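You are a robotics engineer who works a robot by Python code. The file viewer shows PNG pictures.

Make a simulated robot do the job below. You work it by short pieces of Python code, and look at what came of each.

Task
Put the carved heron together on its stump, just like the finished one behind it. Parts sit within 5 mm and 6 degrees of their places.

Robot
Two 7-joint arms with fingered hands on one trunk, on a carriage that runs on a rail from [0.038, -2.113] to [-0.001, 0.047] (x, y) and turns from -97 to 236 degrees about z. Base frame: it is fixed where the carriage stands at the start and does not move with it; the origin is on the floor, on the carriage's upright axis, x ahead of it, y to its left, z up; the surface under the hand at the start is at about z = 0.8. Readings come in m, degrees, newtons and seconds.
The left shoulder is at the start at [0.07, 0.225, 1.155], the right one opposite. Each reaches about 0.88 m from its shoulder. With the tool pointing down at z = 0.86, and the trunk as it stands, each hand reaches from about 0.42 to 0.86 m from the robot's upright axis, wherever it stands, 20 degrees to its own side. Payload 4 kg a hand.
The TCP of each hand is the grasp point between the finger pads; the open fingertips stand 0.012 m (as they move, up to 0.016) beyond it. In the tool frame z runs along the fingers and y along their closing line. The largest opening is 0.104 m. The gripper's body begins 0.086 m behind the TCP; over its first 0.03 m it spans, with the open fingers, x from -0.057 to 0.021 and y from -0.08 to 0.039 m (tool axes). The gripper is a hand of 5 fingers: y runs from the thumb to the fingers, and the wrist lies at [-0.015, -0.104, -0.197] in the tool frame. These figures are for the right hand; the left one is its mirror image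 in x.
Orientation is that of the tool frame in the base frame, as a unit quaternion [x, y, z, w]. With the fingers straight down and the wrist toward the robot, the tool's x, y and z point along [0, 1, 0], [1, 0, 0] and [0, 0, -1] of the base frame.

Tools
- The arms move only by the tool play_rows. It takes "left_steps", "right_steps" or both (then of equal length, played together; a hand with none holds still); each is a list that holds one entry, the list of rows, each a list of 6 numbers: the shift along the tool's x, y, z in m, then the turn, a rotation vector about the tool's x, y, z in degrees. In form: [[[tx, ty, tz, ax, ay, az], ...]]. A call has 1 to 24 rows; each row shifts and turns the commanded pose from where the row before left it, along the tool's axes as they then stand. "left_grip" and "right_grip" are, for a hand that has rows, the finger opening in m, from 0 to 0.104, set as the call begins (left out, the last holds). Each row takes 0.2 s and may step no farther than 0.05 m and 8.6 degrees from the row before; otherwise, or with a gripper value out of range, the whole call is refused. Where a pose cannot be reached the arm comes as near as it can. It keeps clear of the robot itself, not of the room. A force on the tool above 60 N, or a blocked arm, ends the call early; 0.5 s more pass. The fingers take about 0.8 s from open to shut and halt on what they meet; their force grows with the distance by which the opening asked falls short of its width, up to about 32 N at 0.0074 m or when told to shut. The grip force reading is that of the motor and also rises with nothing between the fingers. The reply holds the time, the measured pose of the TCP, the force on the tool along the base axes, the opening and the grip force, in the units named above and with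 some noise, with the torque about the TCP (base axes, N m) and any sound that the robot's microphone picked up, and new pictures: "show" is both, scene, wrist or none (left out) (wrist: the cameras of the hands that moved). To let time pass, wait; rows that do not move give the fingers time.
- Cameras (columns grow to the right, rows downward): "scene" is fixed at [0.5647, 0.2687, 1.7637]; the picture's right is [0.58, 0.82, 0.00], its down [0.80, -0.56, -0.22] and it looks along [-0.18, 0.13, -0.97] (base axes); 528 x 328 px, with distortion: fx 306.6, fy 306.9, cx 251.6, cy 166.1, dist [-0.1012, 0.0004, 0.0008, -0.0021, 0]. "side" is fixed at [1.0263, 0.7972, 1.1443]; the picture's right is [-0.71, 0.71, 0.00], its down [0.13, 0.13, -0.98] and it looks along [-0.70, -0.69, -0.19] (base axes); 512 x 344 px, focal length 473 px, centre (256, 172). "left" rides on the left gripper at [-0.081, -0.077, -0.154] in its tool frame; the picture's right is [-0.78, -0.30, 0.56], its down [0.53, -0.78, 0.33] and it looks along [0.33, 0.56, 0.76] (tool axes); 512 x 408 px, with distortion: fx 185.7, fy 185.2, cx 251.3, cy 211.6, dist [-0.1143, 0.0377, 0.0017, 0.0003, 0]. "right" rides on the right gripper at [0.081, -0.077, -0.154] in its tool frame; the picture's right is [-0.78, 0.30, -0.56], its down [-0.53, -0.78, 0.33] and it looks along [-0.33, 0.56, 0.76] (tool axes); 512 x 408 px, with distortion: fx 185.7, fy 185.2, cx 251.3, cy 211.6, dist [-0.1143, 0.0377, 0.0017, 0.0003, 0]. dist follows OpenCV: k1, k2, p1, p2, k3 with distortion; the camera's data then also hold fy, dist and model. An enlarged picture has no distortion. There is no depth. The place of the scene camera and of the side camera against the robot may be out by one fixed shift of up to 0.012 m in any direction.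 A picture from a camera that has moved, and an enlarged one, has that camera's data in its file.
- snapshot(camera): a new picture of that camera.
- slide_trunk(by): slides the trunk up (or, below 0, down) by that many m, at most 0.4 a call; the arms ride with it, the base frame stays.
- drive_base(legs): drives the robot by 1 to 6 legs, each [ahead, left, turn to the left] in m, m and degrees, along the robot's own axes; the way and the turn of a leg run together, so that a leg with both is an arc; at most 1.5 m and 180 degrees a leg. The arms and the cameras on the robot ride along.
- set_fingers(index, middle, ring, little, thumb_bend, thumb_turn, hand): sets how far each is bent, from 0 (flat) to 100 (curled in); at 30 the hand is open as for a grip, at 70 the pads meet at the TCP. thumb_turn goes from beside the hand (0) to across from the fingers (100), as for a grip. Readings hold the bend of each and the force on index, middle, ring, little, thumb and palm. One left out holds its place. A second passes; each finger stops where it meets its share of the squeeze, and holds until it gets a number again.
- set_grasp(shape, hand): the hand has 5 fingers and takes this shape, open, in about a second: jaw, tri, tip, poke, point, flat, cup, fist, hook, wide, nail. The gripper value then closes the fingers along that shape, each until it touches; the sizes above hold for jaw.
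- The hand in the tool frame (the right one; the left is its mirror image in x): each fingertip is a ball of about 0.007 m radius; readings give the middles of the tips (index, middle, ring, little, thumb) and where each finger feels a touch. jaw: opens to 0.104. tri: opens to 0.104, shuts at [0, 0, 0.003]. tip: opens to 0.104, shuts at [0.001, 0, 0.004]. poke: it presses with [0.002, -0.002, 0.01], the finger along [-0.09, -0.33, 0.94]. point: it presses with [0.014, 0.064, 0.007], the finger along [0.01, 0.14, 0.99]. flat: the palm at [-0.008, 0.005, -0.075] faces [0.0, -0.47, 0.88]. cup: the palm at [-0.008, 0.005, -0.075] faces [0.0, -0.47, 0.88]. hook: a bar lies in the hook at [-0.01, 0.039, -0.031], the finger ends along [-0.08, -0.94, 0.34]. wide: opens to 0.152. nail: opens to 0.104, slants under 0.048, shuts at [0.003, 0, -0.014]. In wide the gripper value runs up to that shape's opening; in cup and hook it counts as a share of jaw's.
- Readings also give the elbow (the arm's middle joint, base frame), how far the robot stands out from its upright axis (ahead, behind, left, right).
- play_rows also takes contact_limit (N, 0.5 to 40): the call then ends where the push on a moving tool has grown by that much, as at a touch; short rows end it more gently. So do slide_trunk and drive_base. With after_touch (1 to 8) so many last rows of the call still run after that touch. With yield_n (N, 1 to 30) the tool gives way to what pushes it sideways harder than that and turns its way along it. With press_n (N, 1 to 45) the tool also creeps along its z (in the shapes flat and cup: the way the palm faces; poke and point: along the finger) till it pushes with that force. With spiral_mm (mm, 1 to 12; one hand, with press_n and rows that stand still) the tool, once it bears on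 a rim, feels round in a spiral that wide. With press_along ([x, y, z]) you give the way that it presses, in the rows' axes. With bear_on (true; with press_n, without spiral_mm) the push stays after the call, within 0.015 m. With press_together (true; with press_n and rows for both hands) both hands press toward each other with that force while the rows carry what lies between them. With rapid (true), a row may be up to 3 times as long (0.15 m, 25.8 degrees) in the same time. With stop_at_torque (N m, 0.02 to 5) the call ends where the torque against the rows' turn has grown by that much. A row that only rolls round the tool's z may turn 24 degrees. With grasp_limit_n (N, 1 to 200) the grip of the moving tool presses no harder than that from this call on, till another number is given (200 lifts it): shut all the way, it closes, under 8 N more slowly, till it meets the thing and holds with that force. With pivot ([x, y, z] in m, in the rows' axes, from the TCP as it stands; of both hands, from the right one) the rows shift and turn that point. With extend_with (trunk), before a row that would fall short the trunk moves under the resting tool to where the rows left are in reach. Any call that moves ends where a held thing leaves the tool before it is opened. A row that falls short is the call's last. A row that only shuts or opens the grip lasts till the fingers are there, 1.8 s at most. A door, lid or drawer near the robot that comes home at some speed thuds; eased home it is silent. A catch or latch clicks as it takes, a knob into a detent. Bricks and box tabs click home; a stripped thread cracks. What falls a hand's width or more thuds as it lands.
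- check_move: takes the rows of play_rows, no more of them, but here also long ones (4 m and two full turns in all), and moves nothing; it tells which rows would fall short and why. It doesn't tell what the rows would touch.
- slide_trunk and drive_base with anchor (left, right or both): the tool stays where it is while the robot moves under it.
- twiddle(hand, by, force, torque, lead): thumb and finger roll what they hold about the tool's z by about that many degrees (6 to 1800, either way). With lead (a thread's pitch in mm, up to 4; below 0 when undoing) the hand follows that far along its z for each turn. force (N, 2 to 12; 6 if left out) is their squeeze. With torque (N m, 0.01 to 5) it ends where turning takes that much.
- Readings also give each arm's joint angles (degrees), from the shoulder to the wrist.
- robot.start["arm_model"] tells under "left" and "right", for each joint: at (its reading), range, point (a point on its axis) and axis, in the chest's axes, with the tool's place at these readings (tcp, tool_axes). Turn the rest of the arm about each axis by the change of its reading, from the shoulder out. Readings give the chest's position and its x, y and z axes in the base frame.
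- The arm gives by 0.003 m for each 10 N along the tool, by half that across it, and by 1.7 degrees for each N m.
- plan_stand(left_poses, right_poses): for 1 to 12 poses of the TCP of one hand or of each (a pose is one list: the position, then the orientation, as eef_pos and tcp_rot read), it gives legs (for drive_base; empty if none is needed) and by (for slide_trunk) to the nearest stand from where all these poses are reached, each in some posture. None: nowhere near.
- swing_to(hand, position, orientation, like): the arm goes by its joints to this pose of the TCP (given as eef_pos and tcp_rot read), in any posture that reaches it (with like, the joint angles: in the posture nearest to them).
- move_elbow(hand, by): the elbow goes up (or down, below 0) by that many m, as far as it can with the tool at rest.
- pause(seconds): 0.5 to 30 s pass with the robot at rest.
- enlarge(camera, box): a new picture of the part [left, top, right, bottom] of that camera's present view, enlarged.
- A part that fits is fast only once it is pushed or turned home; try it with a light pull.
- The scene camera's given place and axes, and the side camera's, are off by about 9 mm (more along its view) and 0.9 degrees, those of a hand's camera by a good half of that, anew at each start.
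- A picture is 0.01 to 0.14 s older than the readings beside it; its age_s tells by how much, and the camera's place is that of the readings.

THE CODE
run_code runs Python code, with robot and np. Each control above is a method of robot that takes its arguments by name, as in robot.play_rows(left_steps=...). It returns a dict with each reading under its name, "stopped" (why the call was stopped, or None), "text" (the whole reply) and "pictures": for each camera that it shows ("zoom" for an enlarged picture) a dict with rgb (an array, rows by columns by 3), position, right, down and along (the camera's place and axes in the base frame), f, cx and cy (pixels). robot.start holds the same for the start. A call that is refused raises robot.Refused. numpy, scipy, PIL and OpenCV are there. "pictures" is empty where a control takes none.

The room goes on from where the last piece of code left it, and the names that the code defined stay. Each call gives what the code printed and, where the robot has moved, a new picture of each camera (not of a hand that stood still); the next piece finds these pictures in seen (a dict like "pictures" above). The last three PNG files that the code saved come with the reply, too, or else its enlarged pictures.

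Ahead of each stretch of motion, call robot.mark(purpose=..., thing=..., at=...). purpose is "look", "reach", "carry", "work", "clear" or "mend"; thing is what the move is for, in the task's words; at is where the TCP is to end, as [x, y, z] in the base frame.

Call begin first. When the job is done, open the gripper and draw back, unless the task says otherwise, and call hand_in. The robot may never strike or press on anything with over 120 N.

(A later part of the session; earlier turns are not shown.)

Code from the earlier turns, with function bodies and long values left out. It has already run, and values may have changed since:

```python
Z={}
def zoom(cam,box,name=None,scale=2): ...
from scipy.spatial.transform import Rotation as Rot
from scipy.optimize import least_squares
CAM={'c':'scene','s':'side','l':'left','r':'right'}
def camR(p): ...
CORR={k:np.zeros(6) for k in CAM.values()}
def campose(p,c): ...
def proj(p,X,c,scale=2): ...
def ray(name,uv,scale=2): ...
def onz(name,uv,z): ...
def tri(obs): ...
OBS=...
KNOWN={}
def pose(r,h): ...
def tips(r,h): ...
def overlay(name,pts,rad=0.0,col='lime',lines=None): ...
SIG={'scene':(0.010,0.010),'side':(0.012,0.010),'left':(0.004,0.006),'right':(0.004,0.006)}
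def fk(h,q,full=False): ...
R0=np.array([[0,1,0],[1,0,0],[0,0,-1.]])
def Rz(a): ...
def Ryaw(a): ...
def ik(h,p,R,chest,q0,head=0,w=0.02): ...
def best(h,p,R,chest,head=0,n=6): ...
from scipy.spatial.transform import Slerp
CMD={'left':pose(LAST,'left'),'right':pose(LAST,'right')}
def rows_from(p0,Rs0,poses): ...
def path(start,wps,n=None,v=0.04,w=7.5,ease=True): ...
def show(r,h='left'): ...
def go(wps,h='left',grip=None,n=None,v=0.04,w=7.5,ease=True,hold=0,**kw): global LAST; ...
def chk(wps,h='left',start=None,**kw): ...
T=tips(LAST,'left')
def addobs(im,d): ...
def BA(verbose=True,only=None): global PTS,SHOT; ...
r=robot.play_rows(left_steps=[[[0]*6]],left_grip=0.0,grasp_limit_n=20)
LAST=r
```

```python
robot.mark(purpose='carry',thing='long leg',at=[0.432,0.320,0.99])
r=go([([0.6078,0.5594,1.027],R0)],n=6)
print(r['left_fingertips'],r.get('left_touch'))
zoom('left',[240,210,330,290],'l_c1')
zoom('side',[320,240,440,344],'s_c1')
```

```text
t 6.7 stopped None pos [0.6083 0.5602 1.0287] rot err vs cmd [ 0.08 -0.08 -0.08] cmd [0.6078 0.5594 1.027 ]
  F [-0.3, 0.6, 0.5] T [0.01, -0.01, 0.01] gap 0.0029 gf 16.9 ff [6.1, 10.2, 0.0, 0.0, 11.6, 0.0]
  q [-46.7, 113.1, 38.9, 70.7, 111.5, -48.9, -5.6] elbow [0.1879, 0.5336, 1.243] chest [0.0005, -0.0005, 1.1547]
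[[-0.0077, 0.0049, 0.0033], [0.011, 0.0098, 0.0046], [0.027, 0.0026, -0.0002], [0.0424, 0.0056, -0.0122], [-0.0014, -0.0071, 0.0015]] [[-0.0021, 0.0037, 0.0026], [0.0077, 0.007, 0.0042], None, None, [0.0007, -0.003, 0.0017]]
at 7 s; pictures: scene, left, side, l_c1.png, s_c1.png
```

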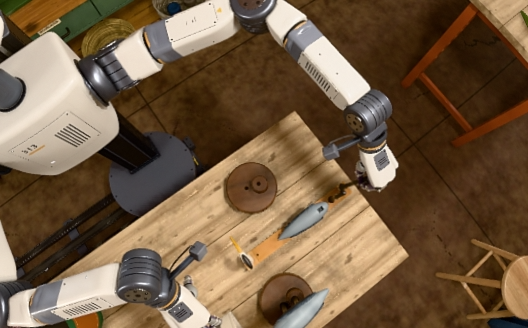

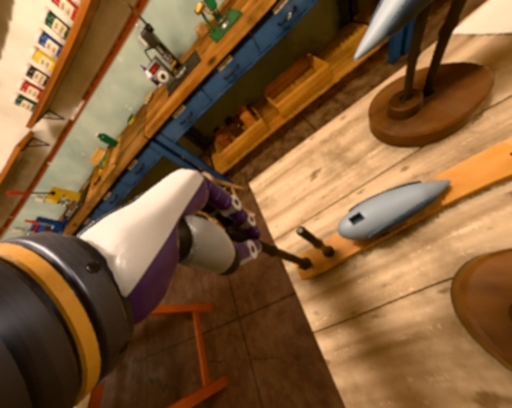

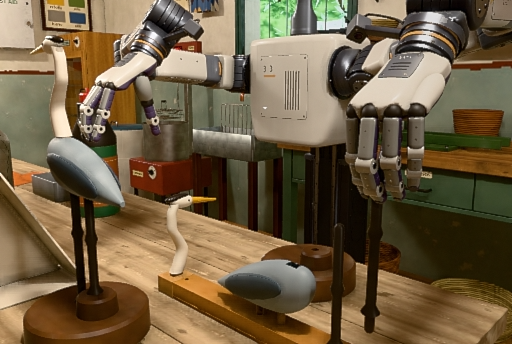

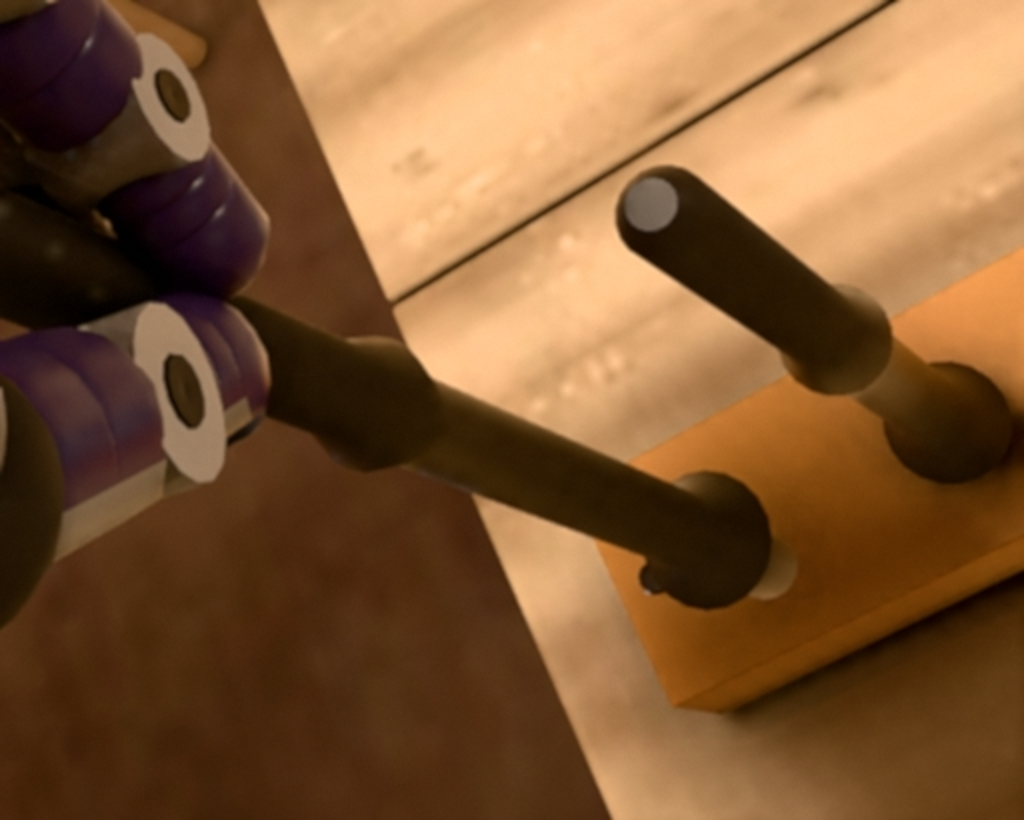

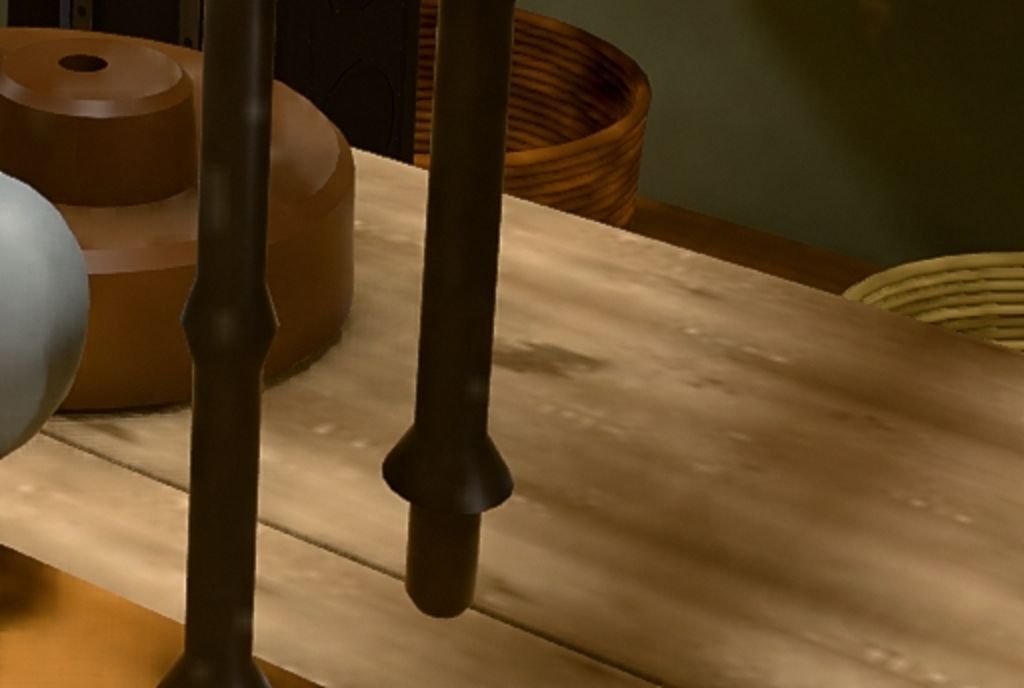

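```python
p,R=pose(LAST,'left')
foot=tri({'l_c1':(703,540),'s_c1':(448,476)})
print('foot',foot,R.T@(foot-p),[proj(Z[k],foot,CORR[CAM[k[0]]]) for k in ['l_c1','s_c1']])
zoom('side',[330,190,420,280],'s_c2')
t,d=ray('s_c1',(441,608)); s=np.linalg.norm((foot-t)[:2])/np.linalg.norm(d[:2]); print('tip',t+d*s)
print('foot dia',130/2/Z['s_c1']['f']*np.linalg.norm(foot-t),'peg dia',70/2/Z['s_c1']['f']*np.linalg.norm(foot-t))
print(robot.snapshot(camera='left')['text'])
```

```text
foot [0.5986 0.5544 0.883 ] [-0.006  -0.0098  0.1457] [array([703.4185, 539.3005]), array([448.7888, 476.022 ])]
tip [0.5988 0.5542 0.8586]
foot dia 0.023516691863435447 peg dia 0.012662834080311396
taken
at 7 s; pictures: s_c2.png
```

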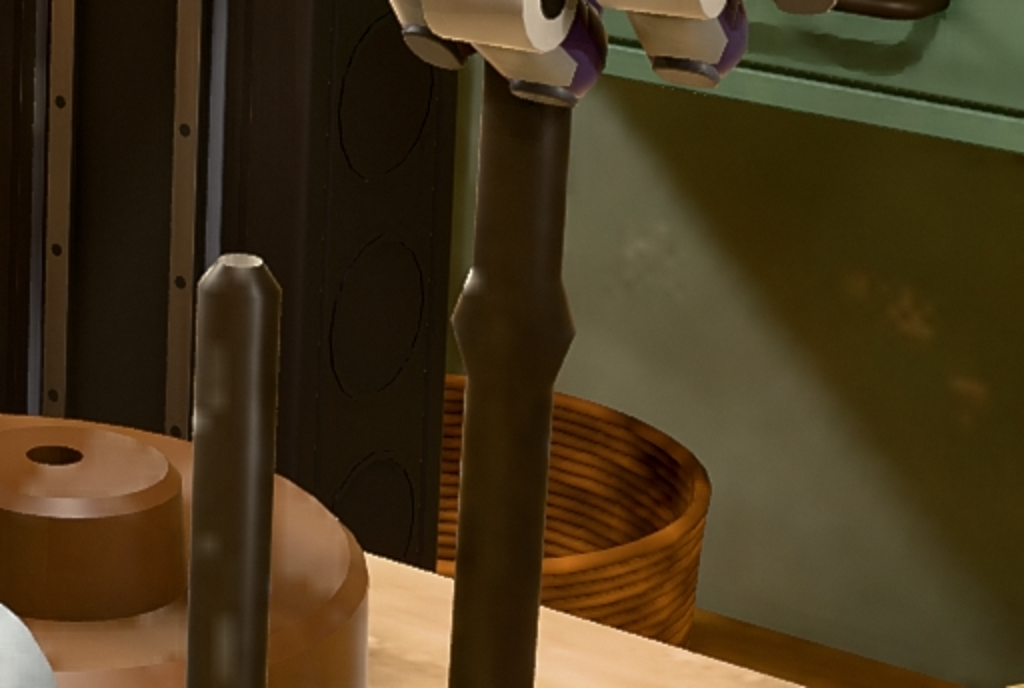

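```python
knee=tri({'l_c1':(381,404),'s_c2':(514,327)}); print('knee',knee,R.T@(knee-p),[proj(Z[k],knee,CORR[CAM[k[0]]]) for k in ['l_c1','s_c2']])
ft=R.T@(foot-p); kn=R.T@(knee-p); ax=(ft-kn)/np.linalg.norm(ft-kn); print('axis',ax,np.linalg.norm(ft-kn),'at grip',kn-ax*(kn[2]-0.003)/ax[2])
def align(a,b):
    a=a/np.linalg.norm(a); b=np.array(b,float)/np.linalg.norm(b); v=np.cross(a,b); s=np.linalg.norm(v)
    return Rot.from_rotvec(v/max(s,1e-12)*np.arctan2(s,a@b)).as_matrix()
R1=align(R0@ax,[0,0,-1])@R0
tipT=ft+ax*0.023
Hlo=PTS['Hlo'].copy(); Hup=PTS['Hup'].copy()
def at(tip,Rr,off): return (np.array(tip)-Rr@off,Rr)
wps=[at([0.54,0.50,0.895],R1,tipT),at([0.455,0.345,0.89],R1,tipT),at([Hlo[0],Hlo[1],0.868],R1,tipT)]
print(wps[-1][0]); _=chk(wps)
```

```text
knee [0.6059 0.5596 0.9785] [-0.0007 -0.0025  0.0502] [array([379.6305, 406.1033]), array([511.7196, 327.0989])]
axis [-0.0554 -0.077   0.9955] 0.09589354509195298 at grip [0.0019 0.0012 0.003 ]
[0.432  0.3204 1.0371]
10 every row is in reach
left fingertips at the last pose, as now bent (base frame): [[0.438, 0.314, 1.035], [0.443, 0.332, 1.034], [0.436, 0.347, 1.039], [0.437, 0.363, 1.052], [0.426, 0.32, 1.035]]
at 7 s; pictures: scene, side
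```

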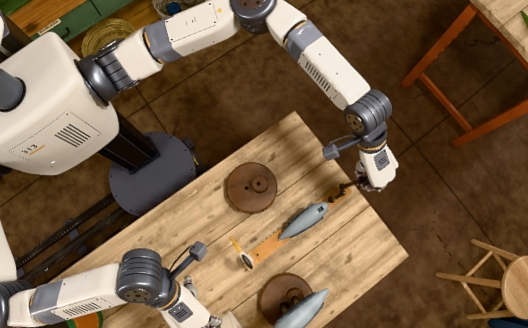

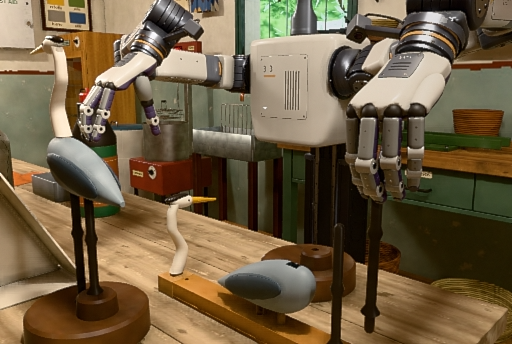

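```python
r=go(wps)
print(r['left_fingertips'],r.get('left_touch'))
zoom('left',[250,220,340,295],'l_d1')
zoom('side',[270,195,345,270],'s_d1')
zoom('scene',[207,160,295,215],'c_d1')
```

```text
t 9.3 stopped None pos [0.4316 0.319  1.0374] rot err vs cmd [-0.18  0.28  0.  ] cmd [0.432  0.3204 1.0371]
  F [-0.2, -1.0, -0.3] T [0.01, -0.02, -0.01] gap 0.001 gf 14.2 ff [0.1, 10.5, 0.0, 0.1, 0.1, 0.0]
  q [-16.7, 96.3, 31.3, 138.5, 70.1, -71.9, 54.9] elbow [0.0994, 0.5606, 1.1953] chest [0.0005, -0.0006, 1.1547]
[[-0.0063, 0.0019, 0.0012], [0.0116, 0.0135, 0.0067], [0.0269, 0.001, 0.0001], [0.0434, 0.0026, -0.0118], [-0.0003, -0.0026, 0.0015]] [None, [0.0093, 0.0102, 0.0052], None, None, None]
at 9 s; pictures: scene, left, side, l_d1.png, s_d1.png, c_d1.png
```

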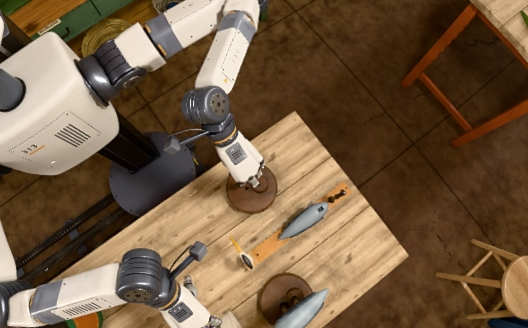

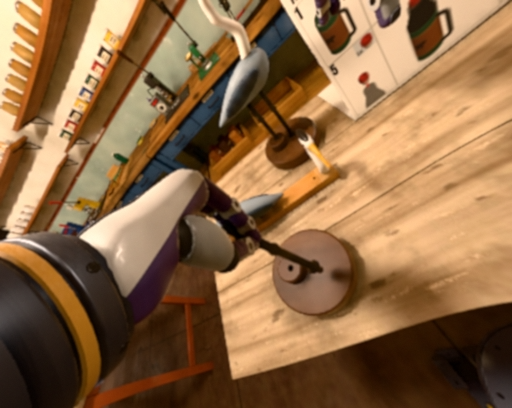

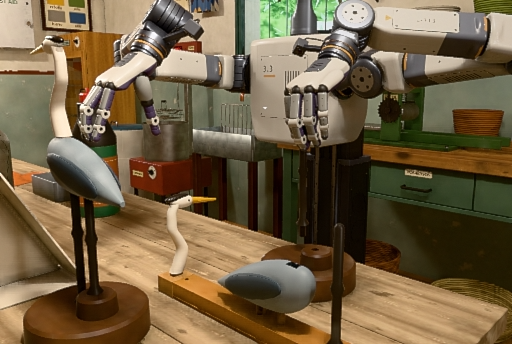

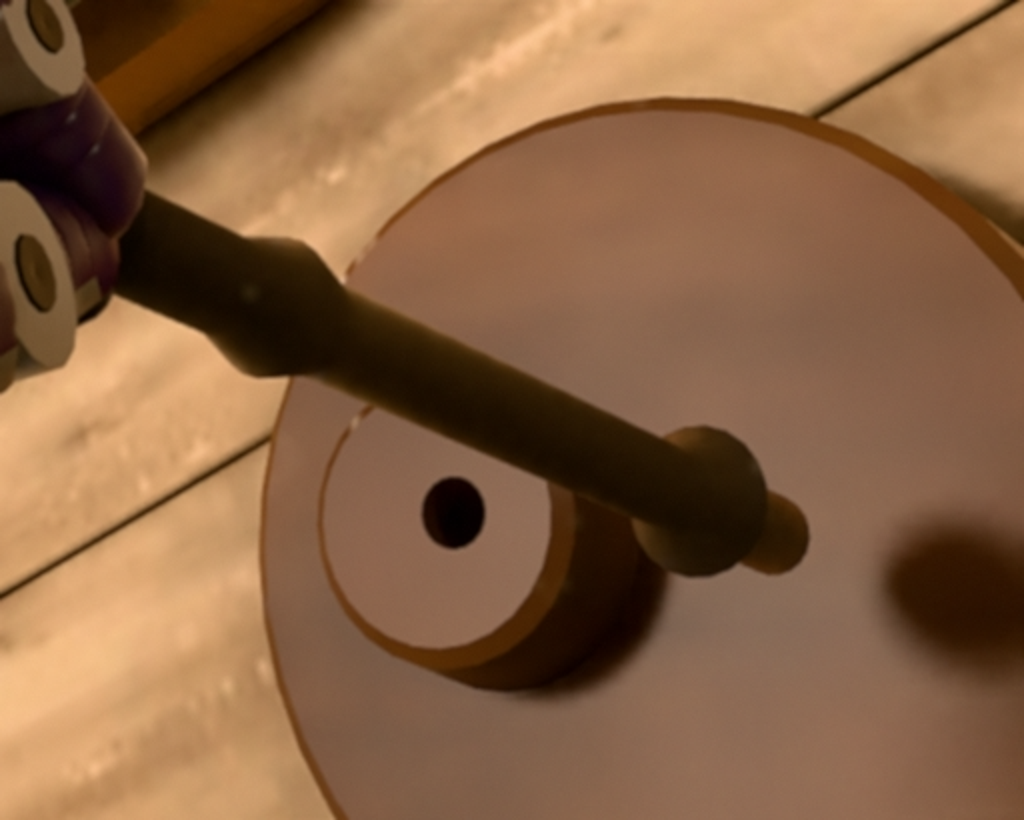

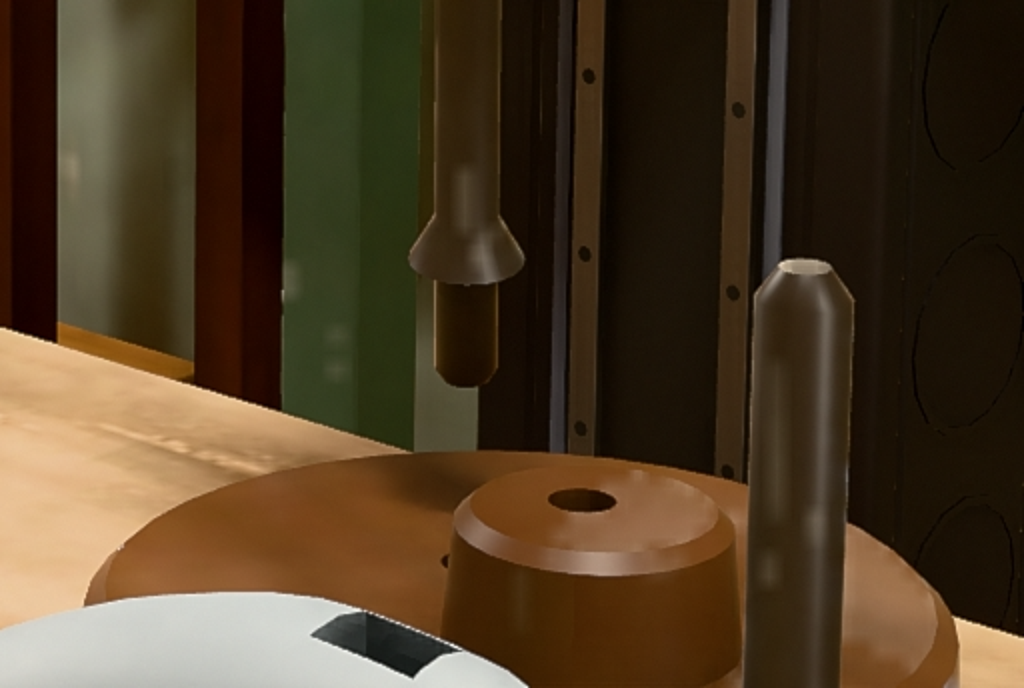

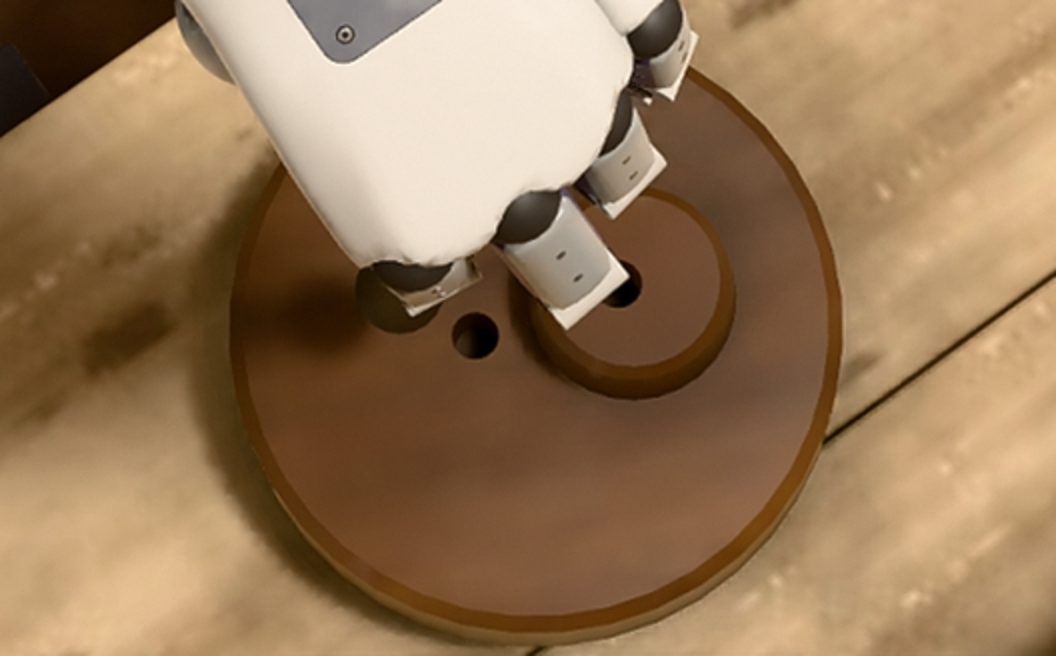

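```python
p,R=pose(LAST,'left')
addobs('l_d1',{'Hup':(454,512),'footD':(699,501)}); addobs('s_d1',{'Hup':(582,500),'shortTop':(804,266),'footD':(467,258)}); addobs('c_d1',{'footD':(398,291),'Hlo':(475,335)})
BA(only=['Hup','Hlo','footD','shortTop'])
foot=PTS['footD']; print('foot',foot,R.T@(foot-p))
zoom('side',[270,125,345,200],'s_d2')
zoom('left',[200,180,290,280],'l_d2')
```

```text
scene [ -1.7149   3.3819 -11.6629] [-0.077  -0.9433 -0.3957]
side [  4.738    7.8694 -12.5904] [-0.2613 -0.2867  0.1365]
left [ 1.7963  6.0808 -1.5771] [ 0.3008 -0.2076 -0.4416]
right [ 1.8504  0.6291 12.8534] [ 0.1232 -0.7378 -0.4312]
Hup [0.4468 0.3579 0.8647] sd [0.6 0.5 0.6] {'c_stump': (0, 0), 'l_stump': (0, 0), 's_legs': (-1, 0), 'l_d1': (0, 0), 's_d1': (0, 0)}
Hlo [0.4334 0.3224 0.8399] sd [0.7 0.6 1.4] {'c_stump': (0, 0), 'l_stump': (1, 0), 'c_d1': (0, 0)}
shortTop [0.6107 0.5175 0.98  ] sd [0.4 0.4 0.4] {'c_legs': (0, 1), 's_legs': (0, 0), 'l_legs': (-5, 3), 'l_a1': (1, 0), 's_a1': (-2, -1), 's_d1': (1, 0)}
footD [0.4216 0.3098 0.8936] sd [0.6 0.6 0.6] {'l_d1': (0, 0), 's_d1': (0, 0), 'c_d1': (1, 0)}
foot [0.4216 0.3098 0.8936] [-0.0166 -0.0203  0.142 ]
at 9 s; pictures: s_d2.png, l_d2.png
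```

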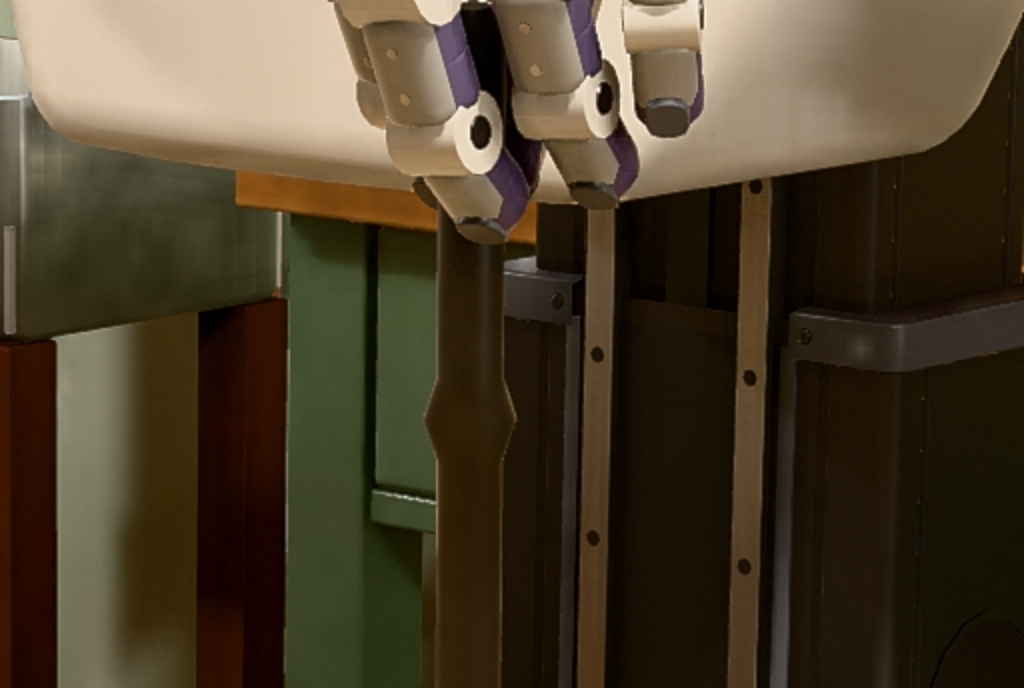

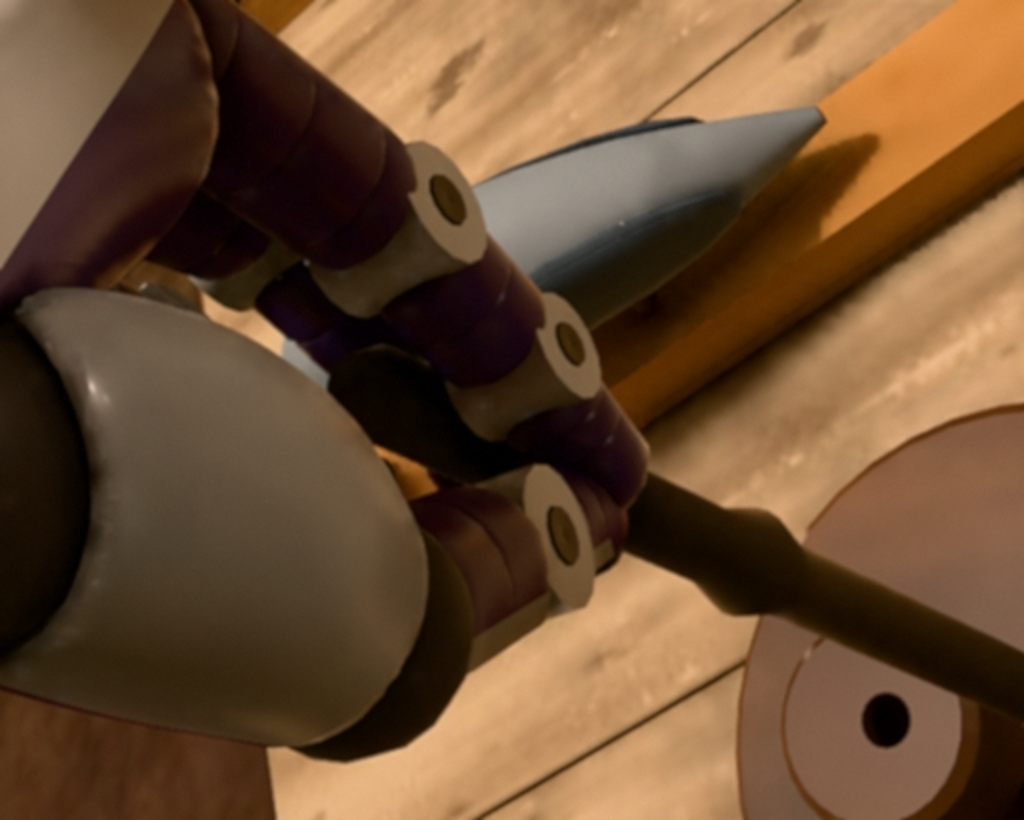

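```python
knee=tri({'l_d1':(277,307),'s_d2':(470,420),'l_d2':(749,561)})
ft=R.T@(foot-p); kn=R.T@(knee-p); ax=(ft-kn)/np.linalg.norm(ft-kn); print('axis',ax,np.linalg.norm(ft-kn),'at grip',kn-ax*(kn[2]-0.003)/ax[2])
R1=align(R0@ax,[0,0,-1])@R0
tipT=ft+ax*0.023
Hlo=PTS['Hlo'].copy(); Hup=PTS['Hup'].copy()
err=p-CMD['left'][0]; print('err',err)
wps=[at([Hlo[0]+0.0003,Hlo[1]+0.0008,0.846],R1,tipT)]
print(wps[-1][0])
r=go(wps,n=4)
print(r['left_fingertips'],r.get('left_touch'))
zoom('left',[250,220,340,295],'l_e1')
zoom('side',[270,195,345,270],'s_e1')
zoom('scene',[207,160,295,215],'c_e1')
```

```text
axis [-0.1459 -0.2016  0.9685] 0.09656403712171951 at grip [0.0043 0.0086 0.003 ]
err [-0.0004 -0.0014  0.0003]
[0.4247 0.3187 1.0131]
t 10.3 stopped None pos [0.4292 0.3197 1.0207] rot err vs cmd [-1.96  2.75  0.  ] cmd [0.4247 0.3187 1.0131]
  F [-0.4, -0.7, 0.3] T [-0.01, -0.05, 0.01] gap 0.0009 gf 14.1 ff [13.4, 11.7, 0.0, 0.1, 0.1, 0.1]
  q [-18.3, 93.4, 28.7, 143.6, 58.2, -72.8, 58.4] elbow [0.0974, 0.5637, 1.1784] chest [0.0006, -0.0006, 1.1547]
[[-0.0055, 0.0014, 0.0023], [0.0116, 0.0135, 0.0067], [0.0269, 0.001, 0.0001], [0.0434, 0.0026, -0.0118], [-0.0003, -0.0026, 0.0015]] [[-0.0018, 0.0021, 0.004], [0.0089, 0.0104, 0.0059], None, None, None]
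at 10 s; pictures: scene, left, side, l_e1.png, s_e1.png, c_e1.png
```

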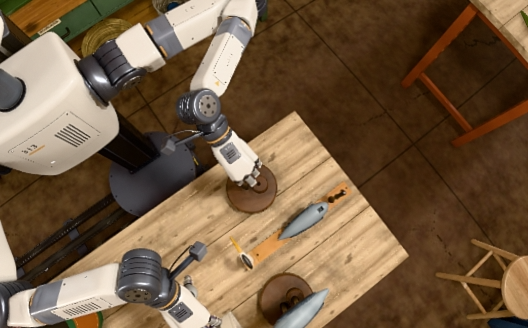

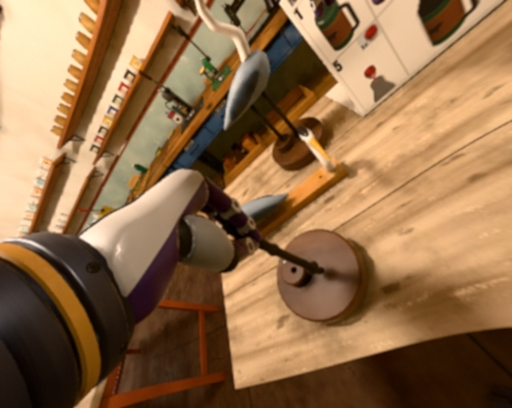

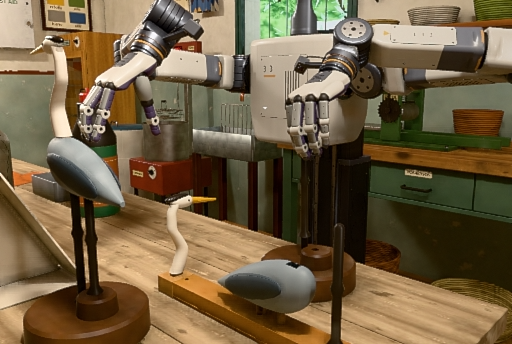

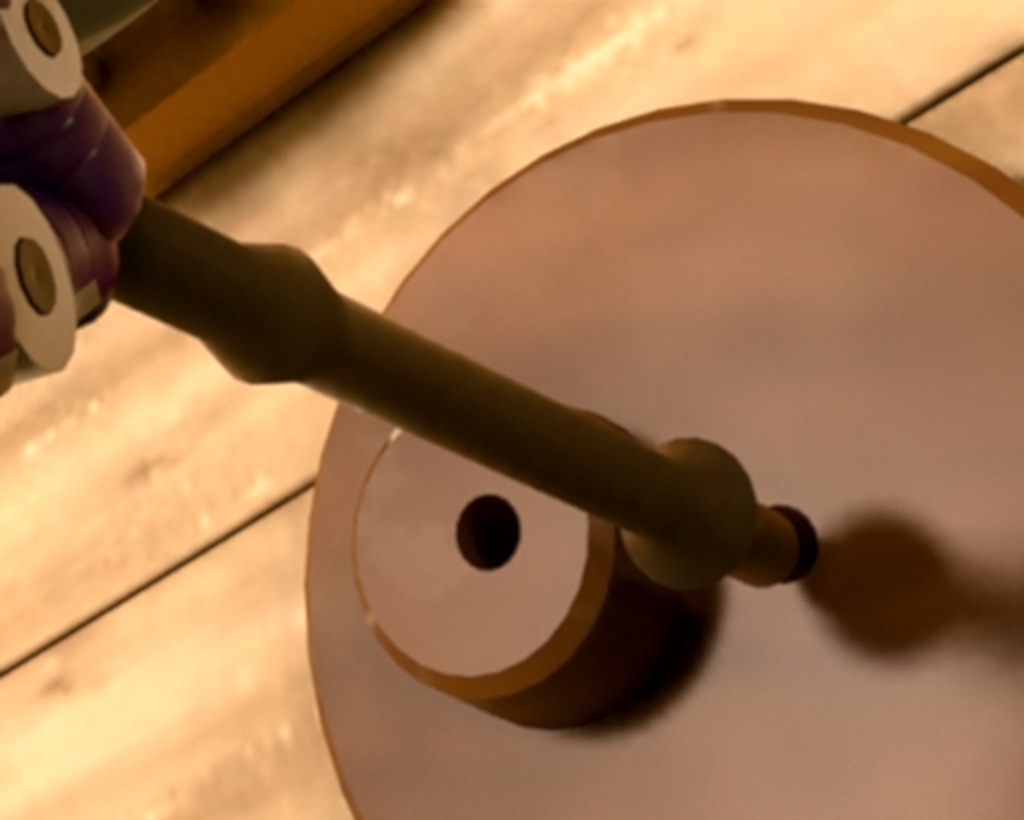

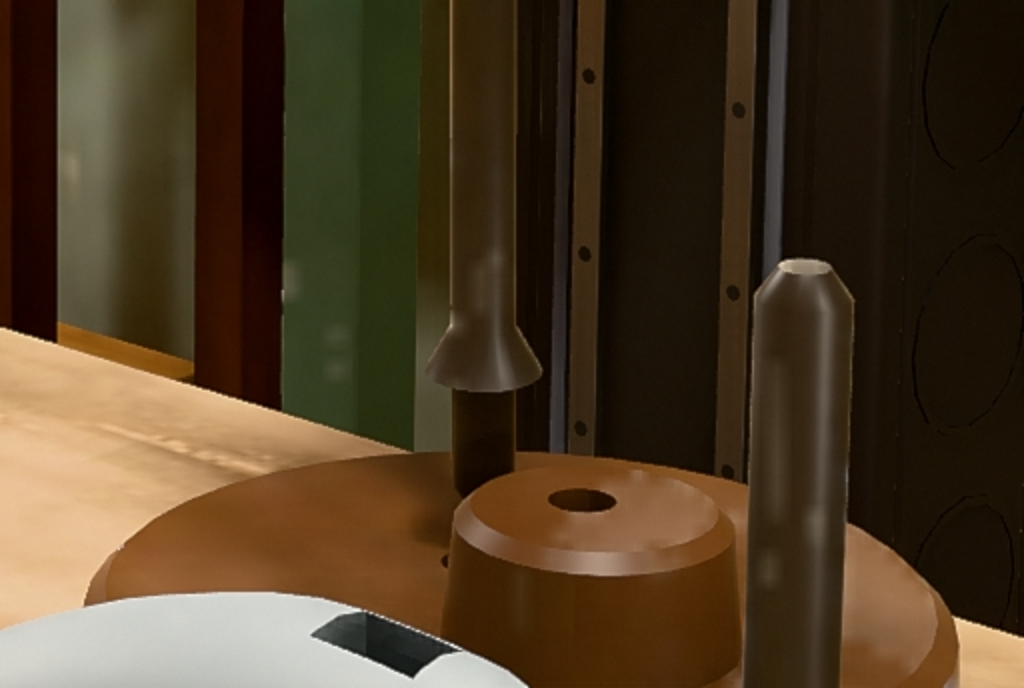

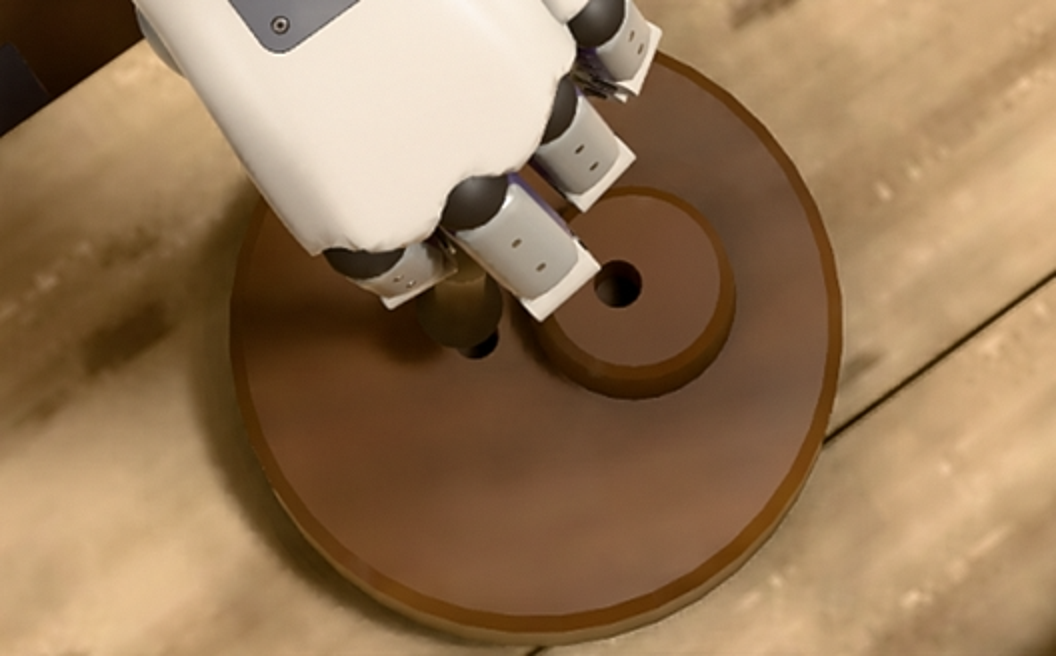

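```python
print(r['text'][:400]); print([l for l in r['text'].split('\n') if 'short' in l or 'allow' in l or 'reach' in l])
p,R=pose(LAST,'left')
zoom('side',[270,135,345,210],'s_e2')
foot=tri({'l_e1':(689,513),'s_e1':(484,367),'c_e1':(459,306)}); print(foot,R.T@(foot-p),[proj(Z[k],foot,CORR[CAM[k[0]]]) for k in ['l_e1','s_e1','c_e1']])
print(proj(Z['l_e1'],Hlo,CORR['left']),proj(Z['l_e1'],Hup,CORR['left']))
rr=robot.check_move(left_steps=[[[0]*6]]); print(rr['text']); print(tips(LAST,'left'))
```

```text
time: 10.3
left_eef_pos: [0.4292, 0.3197, 1.0207]
left_tcp_rot: [0.704, 0.704, 0.095, 0.015]
left_wrist_force: [-0.4, -0.7, 0.3]
left_torque: [-0.01, -0.05, 0.01]
left_finger_gap: 0.0009
left_finger_force: 14.1
left_shape: jaw
left_bend: [72.0, 63.0, 71.0, 71.0, 71.0, 100.0]
left_finger forces: [13.4, 11.7, 0.0, 0.1, 0.1, 0.1]
left_fingertips: [[-0.0055, 0.0014, 0.0023], [0.0116, 0.0135, 0.0067], 
['left hand out of reach, approached as far as the arm can: row 3 (row 3: joint 4 at its end (1 is at the shoulder); short by 0.005 m and 2.0 degrees)', "left joints allow a turn about the tool's z of: [230.0, 0.0]"]
[0.4297 0.3206 0.8761] [-0.0153 -0.0219  0.1421] [array([684.5134, 511.5164]), array([482.524, 369.116]), array([456.5571, 304.5436])]
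[772.8696 541.0283] [481.3907 529.7383]
every row is in reach
left fingertips at the last pose, as now bent (base frame): [[0.43, 0.314, 1.019], [0.442, 0.332, 1.019], [0.429, 0.347, 1.024], [0.429, 0.361, 1.038], [0.426, 0.32, 1.02]]
[[0.431  0.3145 1.018 ]
 [0.4435 0.3319 1.0175]
 [0.43   0.3464 1.0238]
 [0.4296 0.3615 1.0376]
 [0.4269 0.3196 1.0188]]
at 10 s; pictures: scene, side, s_e2.png
```

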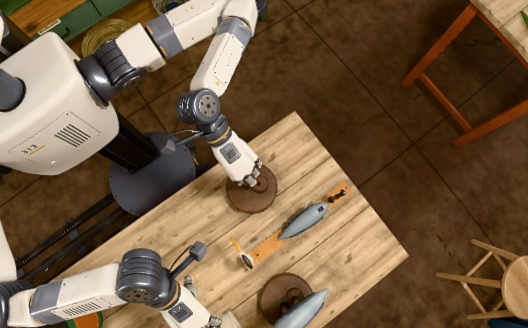

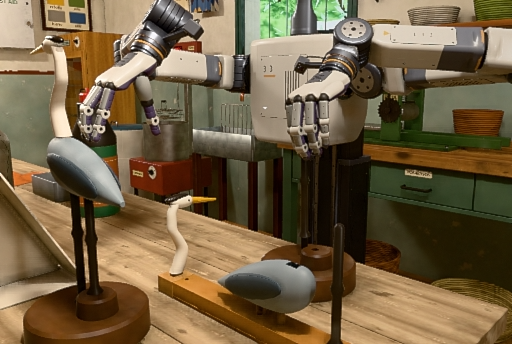

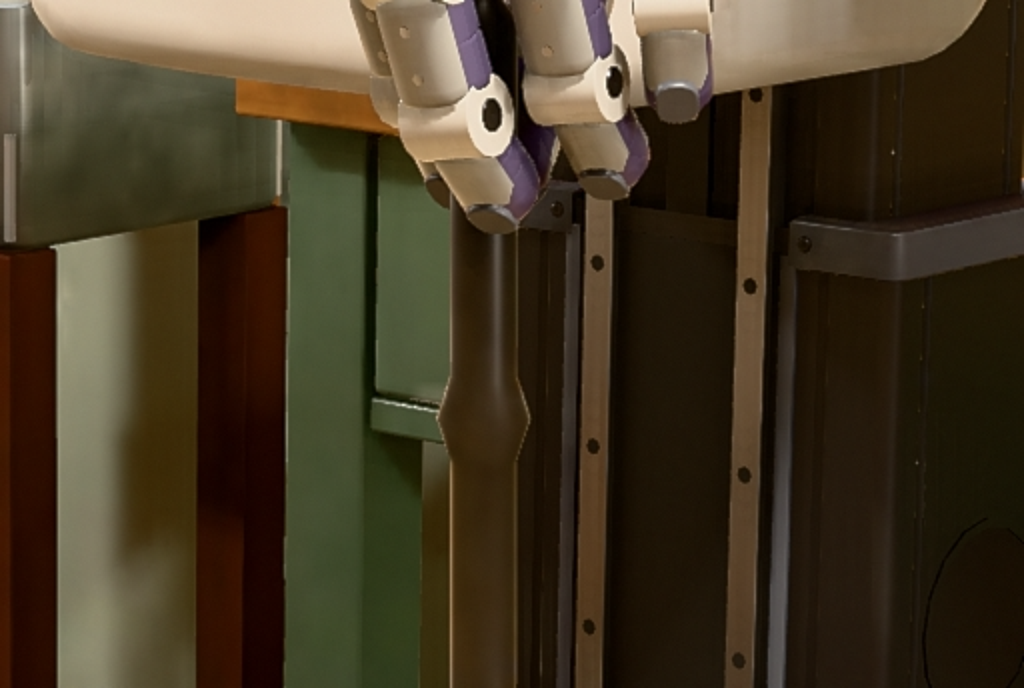

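```python
addobs('l_e1',{'Hup':(489,532),'footE':(689,513),'kneeE':(272,313),'Hlo':(782,543)}); addobs('s_e1',{'footE':(484,367)}); addobs('c_e1',{'footE':(459,306)}); addobs('s_e2',{'kneeE':(484,420)})
BA(only=['Hup','Hlo','footE','kneeE'])
foot=PTS['footE']; knee=PTS['kneeE']; Hlo=PTS['Hlo'].copy(); Hup=PTS['Hup'].copy()
ft=R.T@(foot-p); kn=R.T@(knee-p); ax=(ft-kn)/np.linalg.norm(ft-kn); print('axis',ax,ft,'at grip',kn-ax*(kn[2]-0.003)/ax[2])
CMD['left']=(p.copy(),R.copy())
R1=Rz(-35)@align(R0@ax,[0,0,-1])@R0
tipT=ft+ax*0.023
tip0=p+R@tipT; print('tip now',tip0)
sl=Slerp([0,1],Rot.from_matrix([R,R1]))
goal=np.array([Hlo[0],Hlo[1],0.8455])
wps=[at(tip0+(goal-tip0)*u**2,sl(u).as_matrix(),tipT) for u in [0.25,0.5,0.75,1]]
_=chk(wps+[at(goal-[0,0,0.035],R1,tipT)])
```

```text
scene [ -1.8454   3.389  -11.9913] [-0.0714 -0.9377 -0.377 ]
side [  4.6394   7.7091 -12.9124] [-0.28   -0.2831  0.1366]
left [ 1.6276  6.2052 -1.5482] [ 0.3255 -0.2214 -0.4301]
right [ 1.8996  0.6084 12.9412] [ 0.1112 -0.7359 -0.4444]
Hup [0.4467 0.3579 0.8645] sd [0.6 0.5 0.6] {'c_stump': (0, 0), 'l_stump': (0, 0), 's_legs': (-1, 0), 'l_d1': (0, 0), 's_d1': (1, 0), 'l_e1': (0, 0)}
Hlo [0.4333 0.3224 0.8396] sd [0.7 0.6 1. ] {'c_stump': (0, 0), 'l_stump': (1, 0), 'c_d1': (0, 0), 'l_e1': (0, 0)}
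footE [0.4298 0.321  0.8764] sd [0.6 0.5 0.6] {'l_e1': (0, -1), 's_e1': (0, 1), 'c_e1': (-1, -2)}
kneeE [0.4347 0.3227 0.9724] sd [0.6 0.6 0.5] {'l_e1': (0, 1), 's_e2': (-1, 0)}
axis [-0.1297 -0.2038  0.9704] [-0.0149 -0.0217  0.1419] at grip [0.0036 0.0075 0.003 ]
tip now [0.4287 0.3206 0.8534]
8 every row is in reach
left fingertips at the last pose, as now bent (base frame): [[0.423, 0.318, 0.975], [0.443, 0.326, 0.976], [0.44, 0.346, 0.982], [0.448, 0.358, 0.996], [0.422, 0.326, 0.976]]
at 10 s; pictures: scene, side
```

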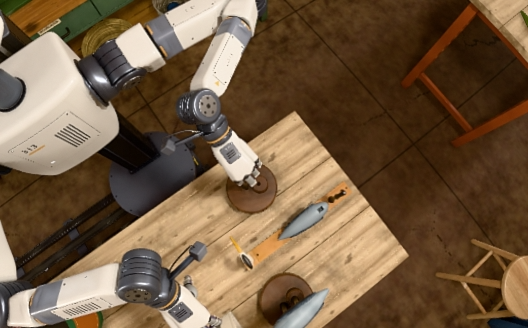

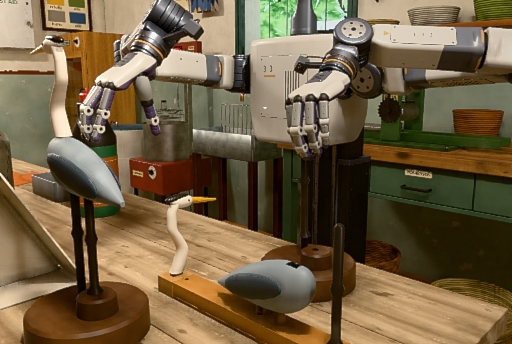

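```python
r=go(wps)
def notes(r): print([l for l in r['text'].split('\n') if not (l.startswith('left_') or l.startswith('right_') or l.startswith('chest') or l.startswith('time') or l.startswith('robot x') or l.startswith('stands'))], r['left_fingertips'], r.get('left_touch'), r.get('left_mean force'))
notes(r)
zoom('left',[250,220,340,295],'l_f1')
zoom('side',[270,160,345,260],'s_f1')
zoom('scene',[207,160,295,215],'c_f1')
```

```text
t 12.2 stopped None pos [0.4235 0.3231 1.0117] rot err vs cmd [ 0.42 -0.37  0.15] cmd [0.4247 0.3237 1.0125]
  F [0.6, 0.2, -0.1] T [0.0, 0.01, 0.02] gap 0.0012 gf 13.9 ff [0.1, 9.9, 0.1, 0.0, 11.8, 0.0]
  q [-21.4, 71.4, 38.2, 135.3, 81.4, -64.2, -1.8] elbow [0.0494, 0.5534, 1.0588] chest [0.0006, -0.0005, 1.1549]
["left joints allow a turn about the tool's z of: [200.0, -20.0]", 'trunk travel left (down, up): [-0.65, 0.29]'] [[-0.0069, 0.0011, 0.002], [0.0103, 0.0134, 0.0063], [0.0269, 0.001, 0.0001], [0.0434, 0.0026, -0.0118], [-0.0003, -0.0026, 0.0015]] [None, [0.0079, 0.0109, 0.0042], None, None, [-0.0012, 0.0012, 0.001]] None
at 12 s; pictures: scene, left, side, l_f1.png, s_f1.png, c_f1.png
```

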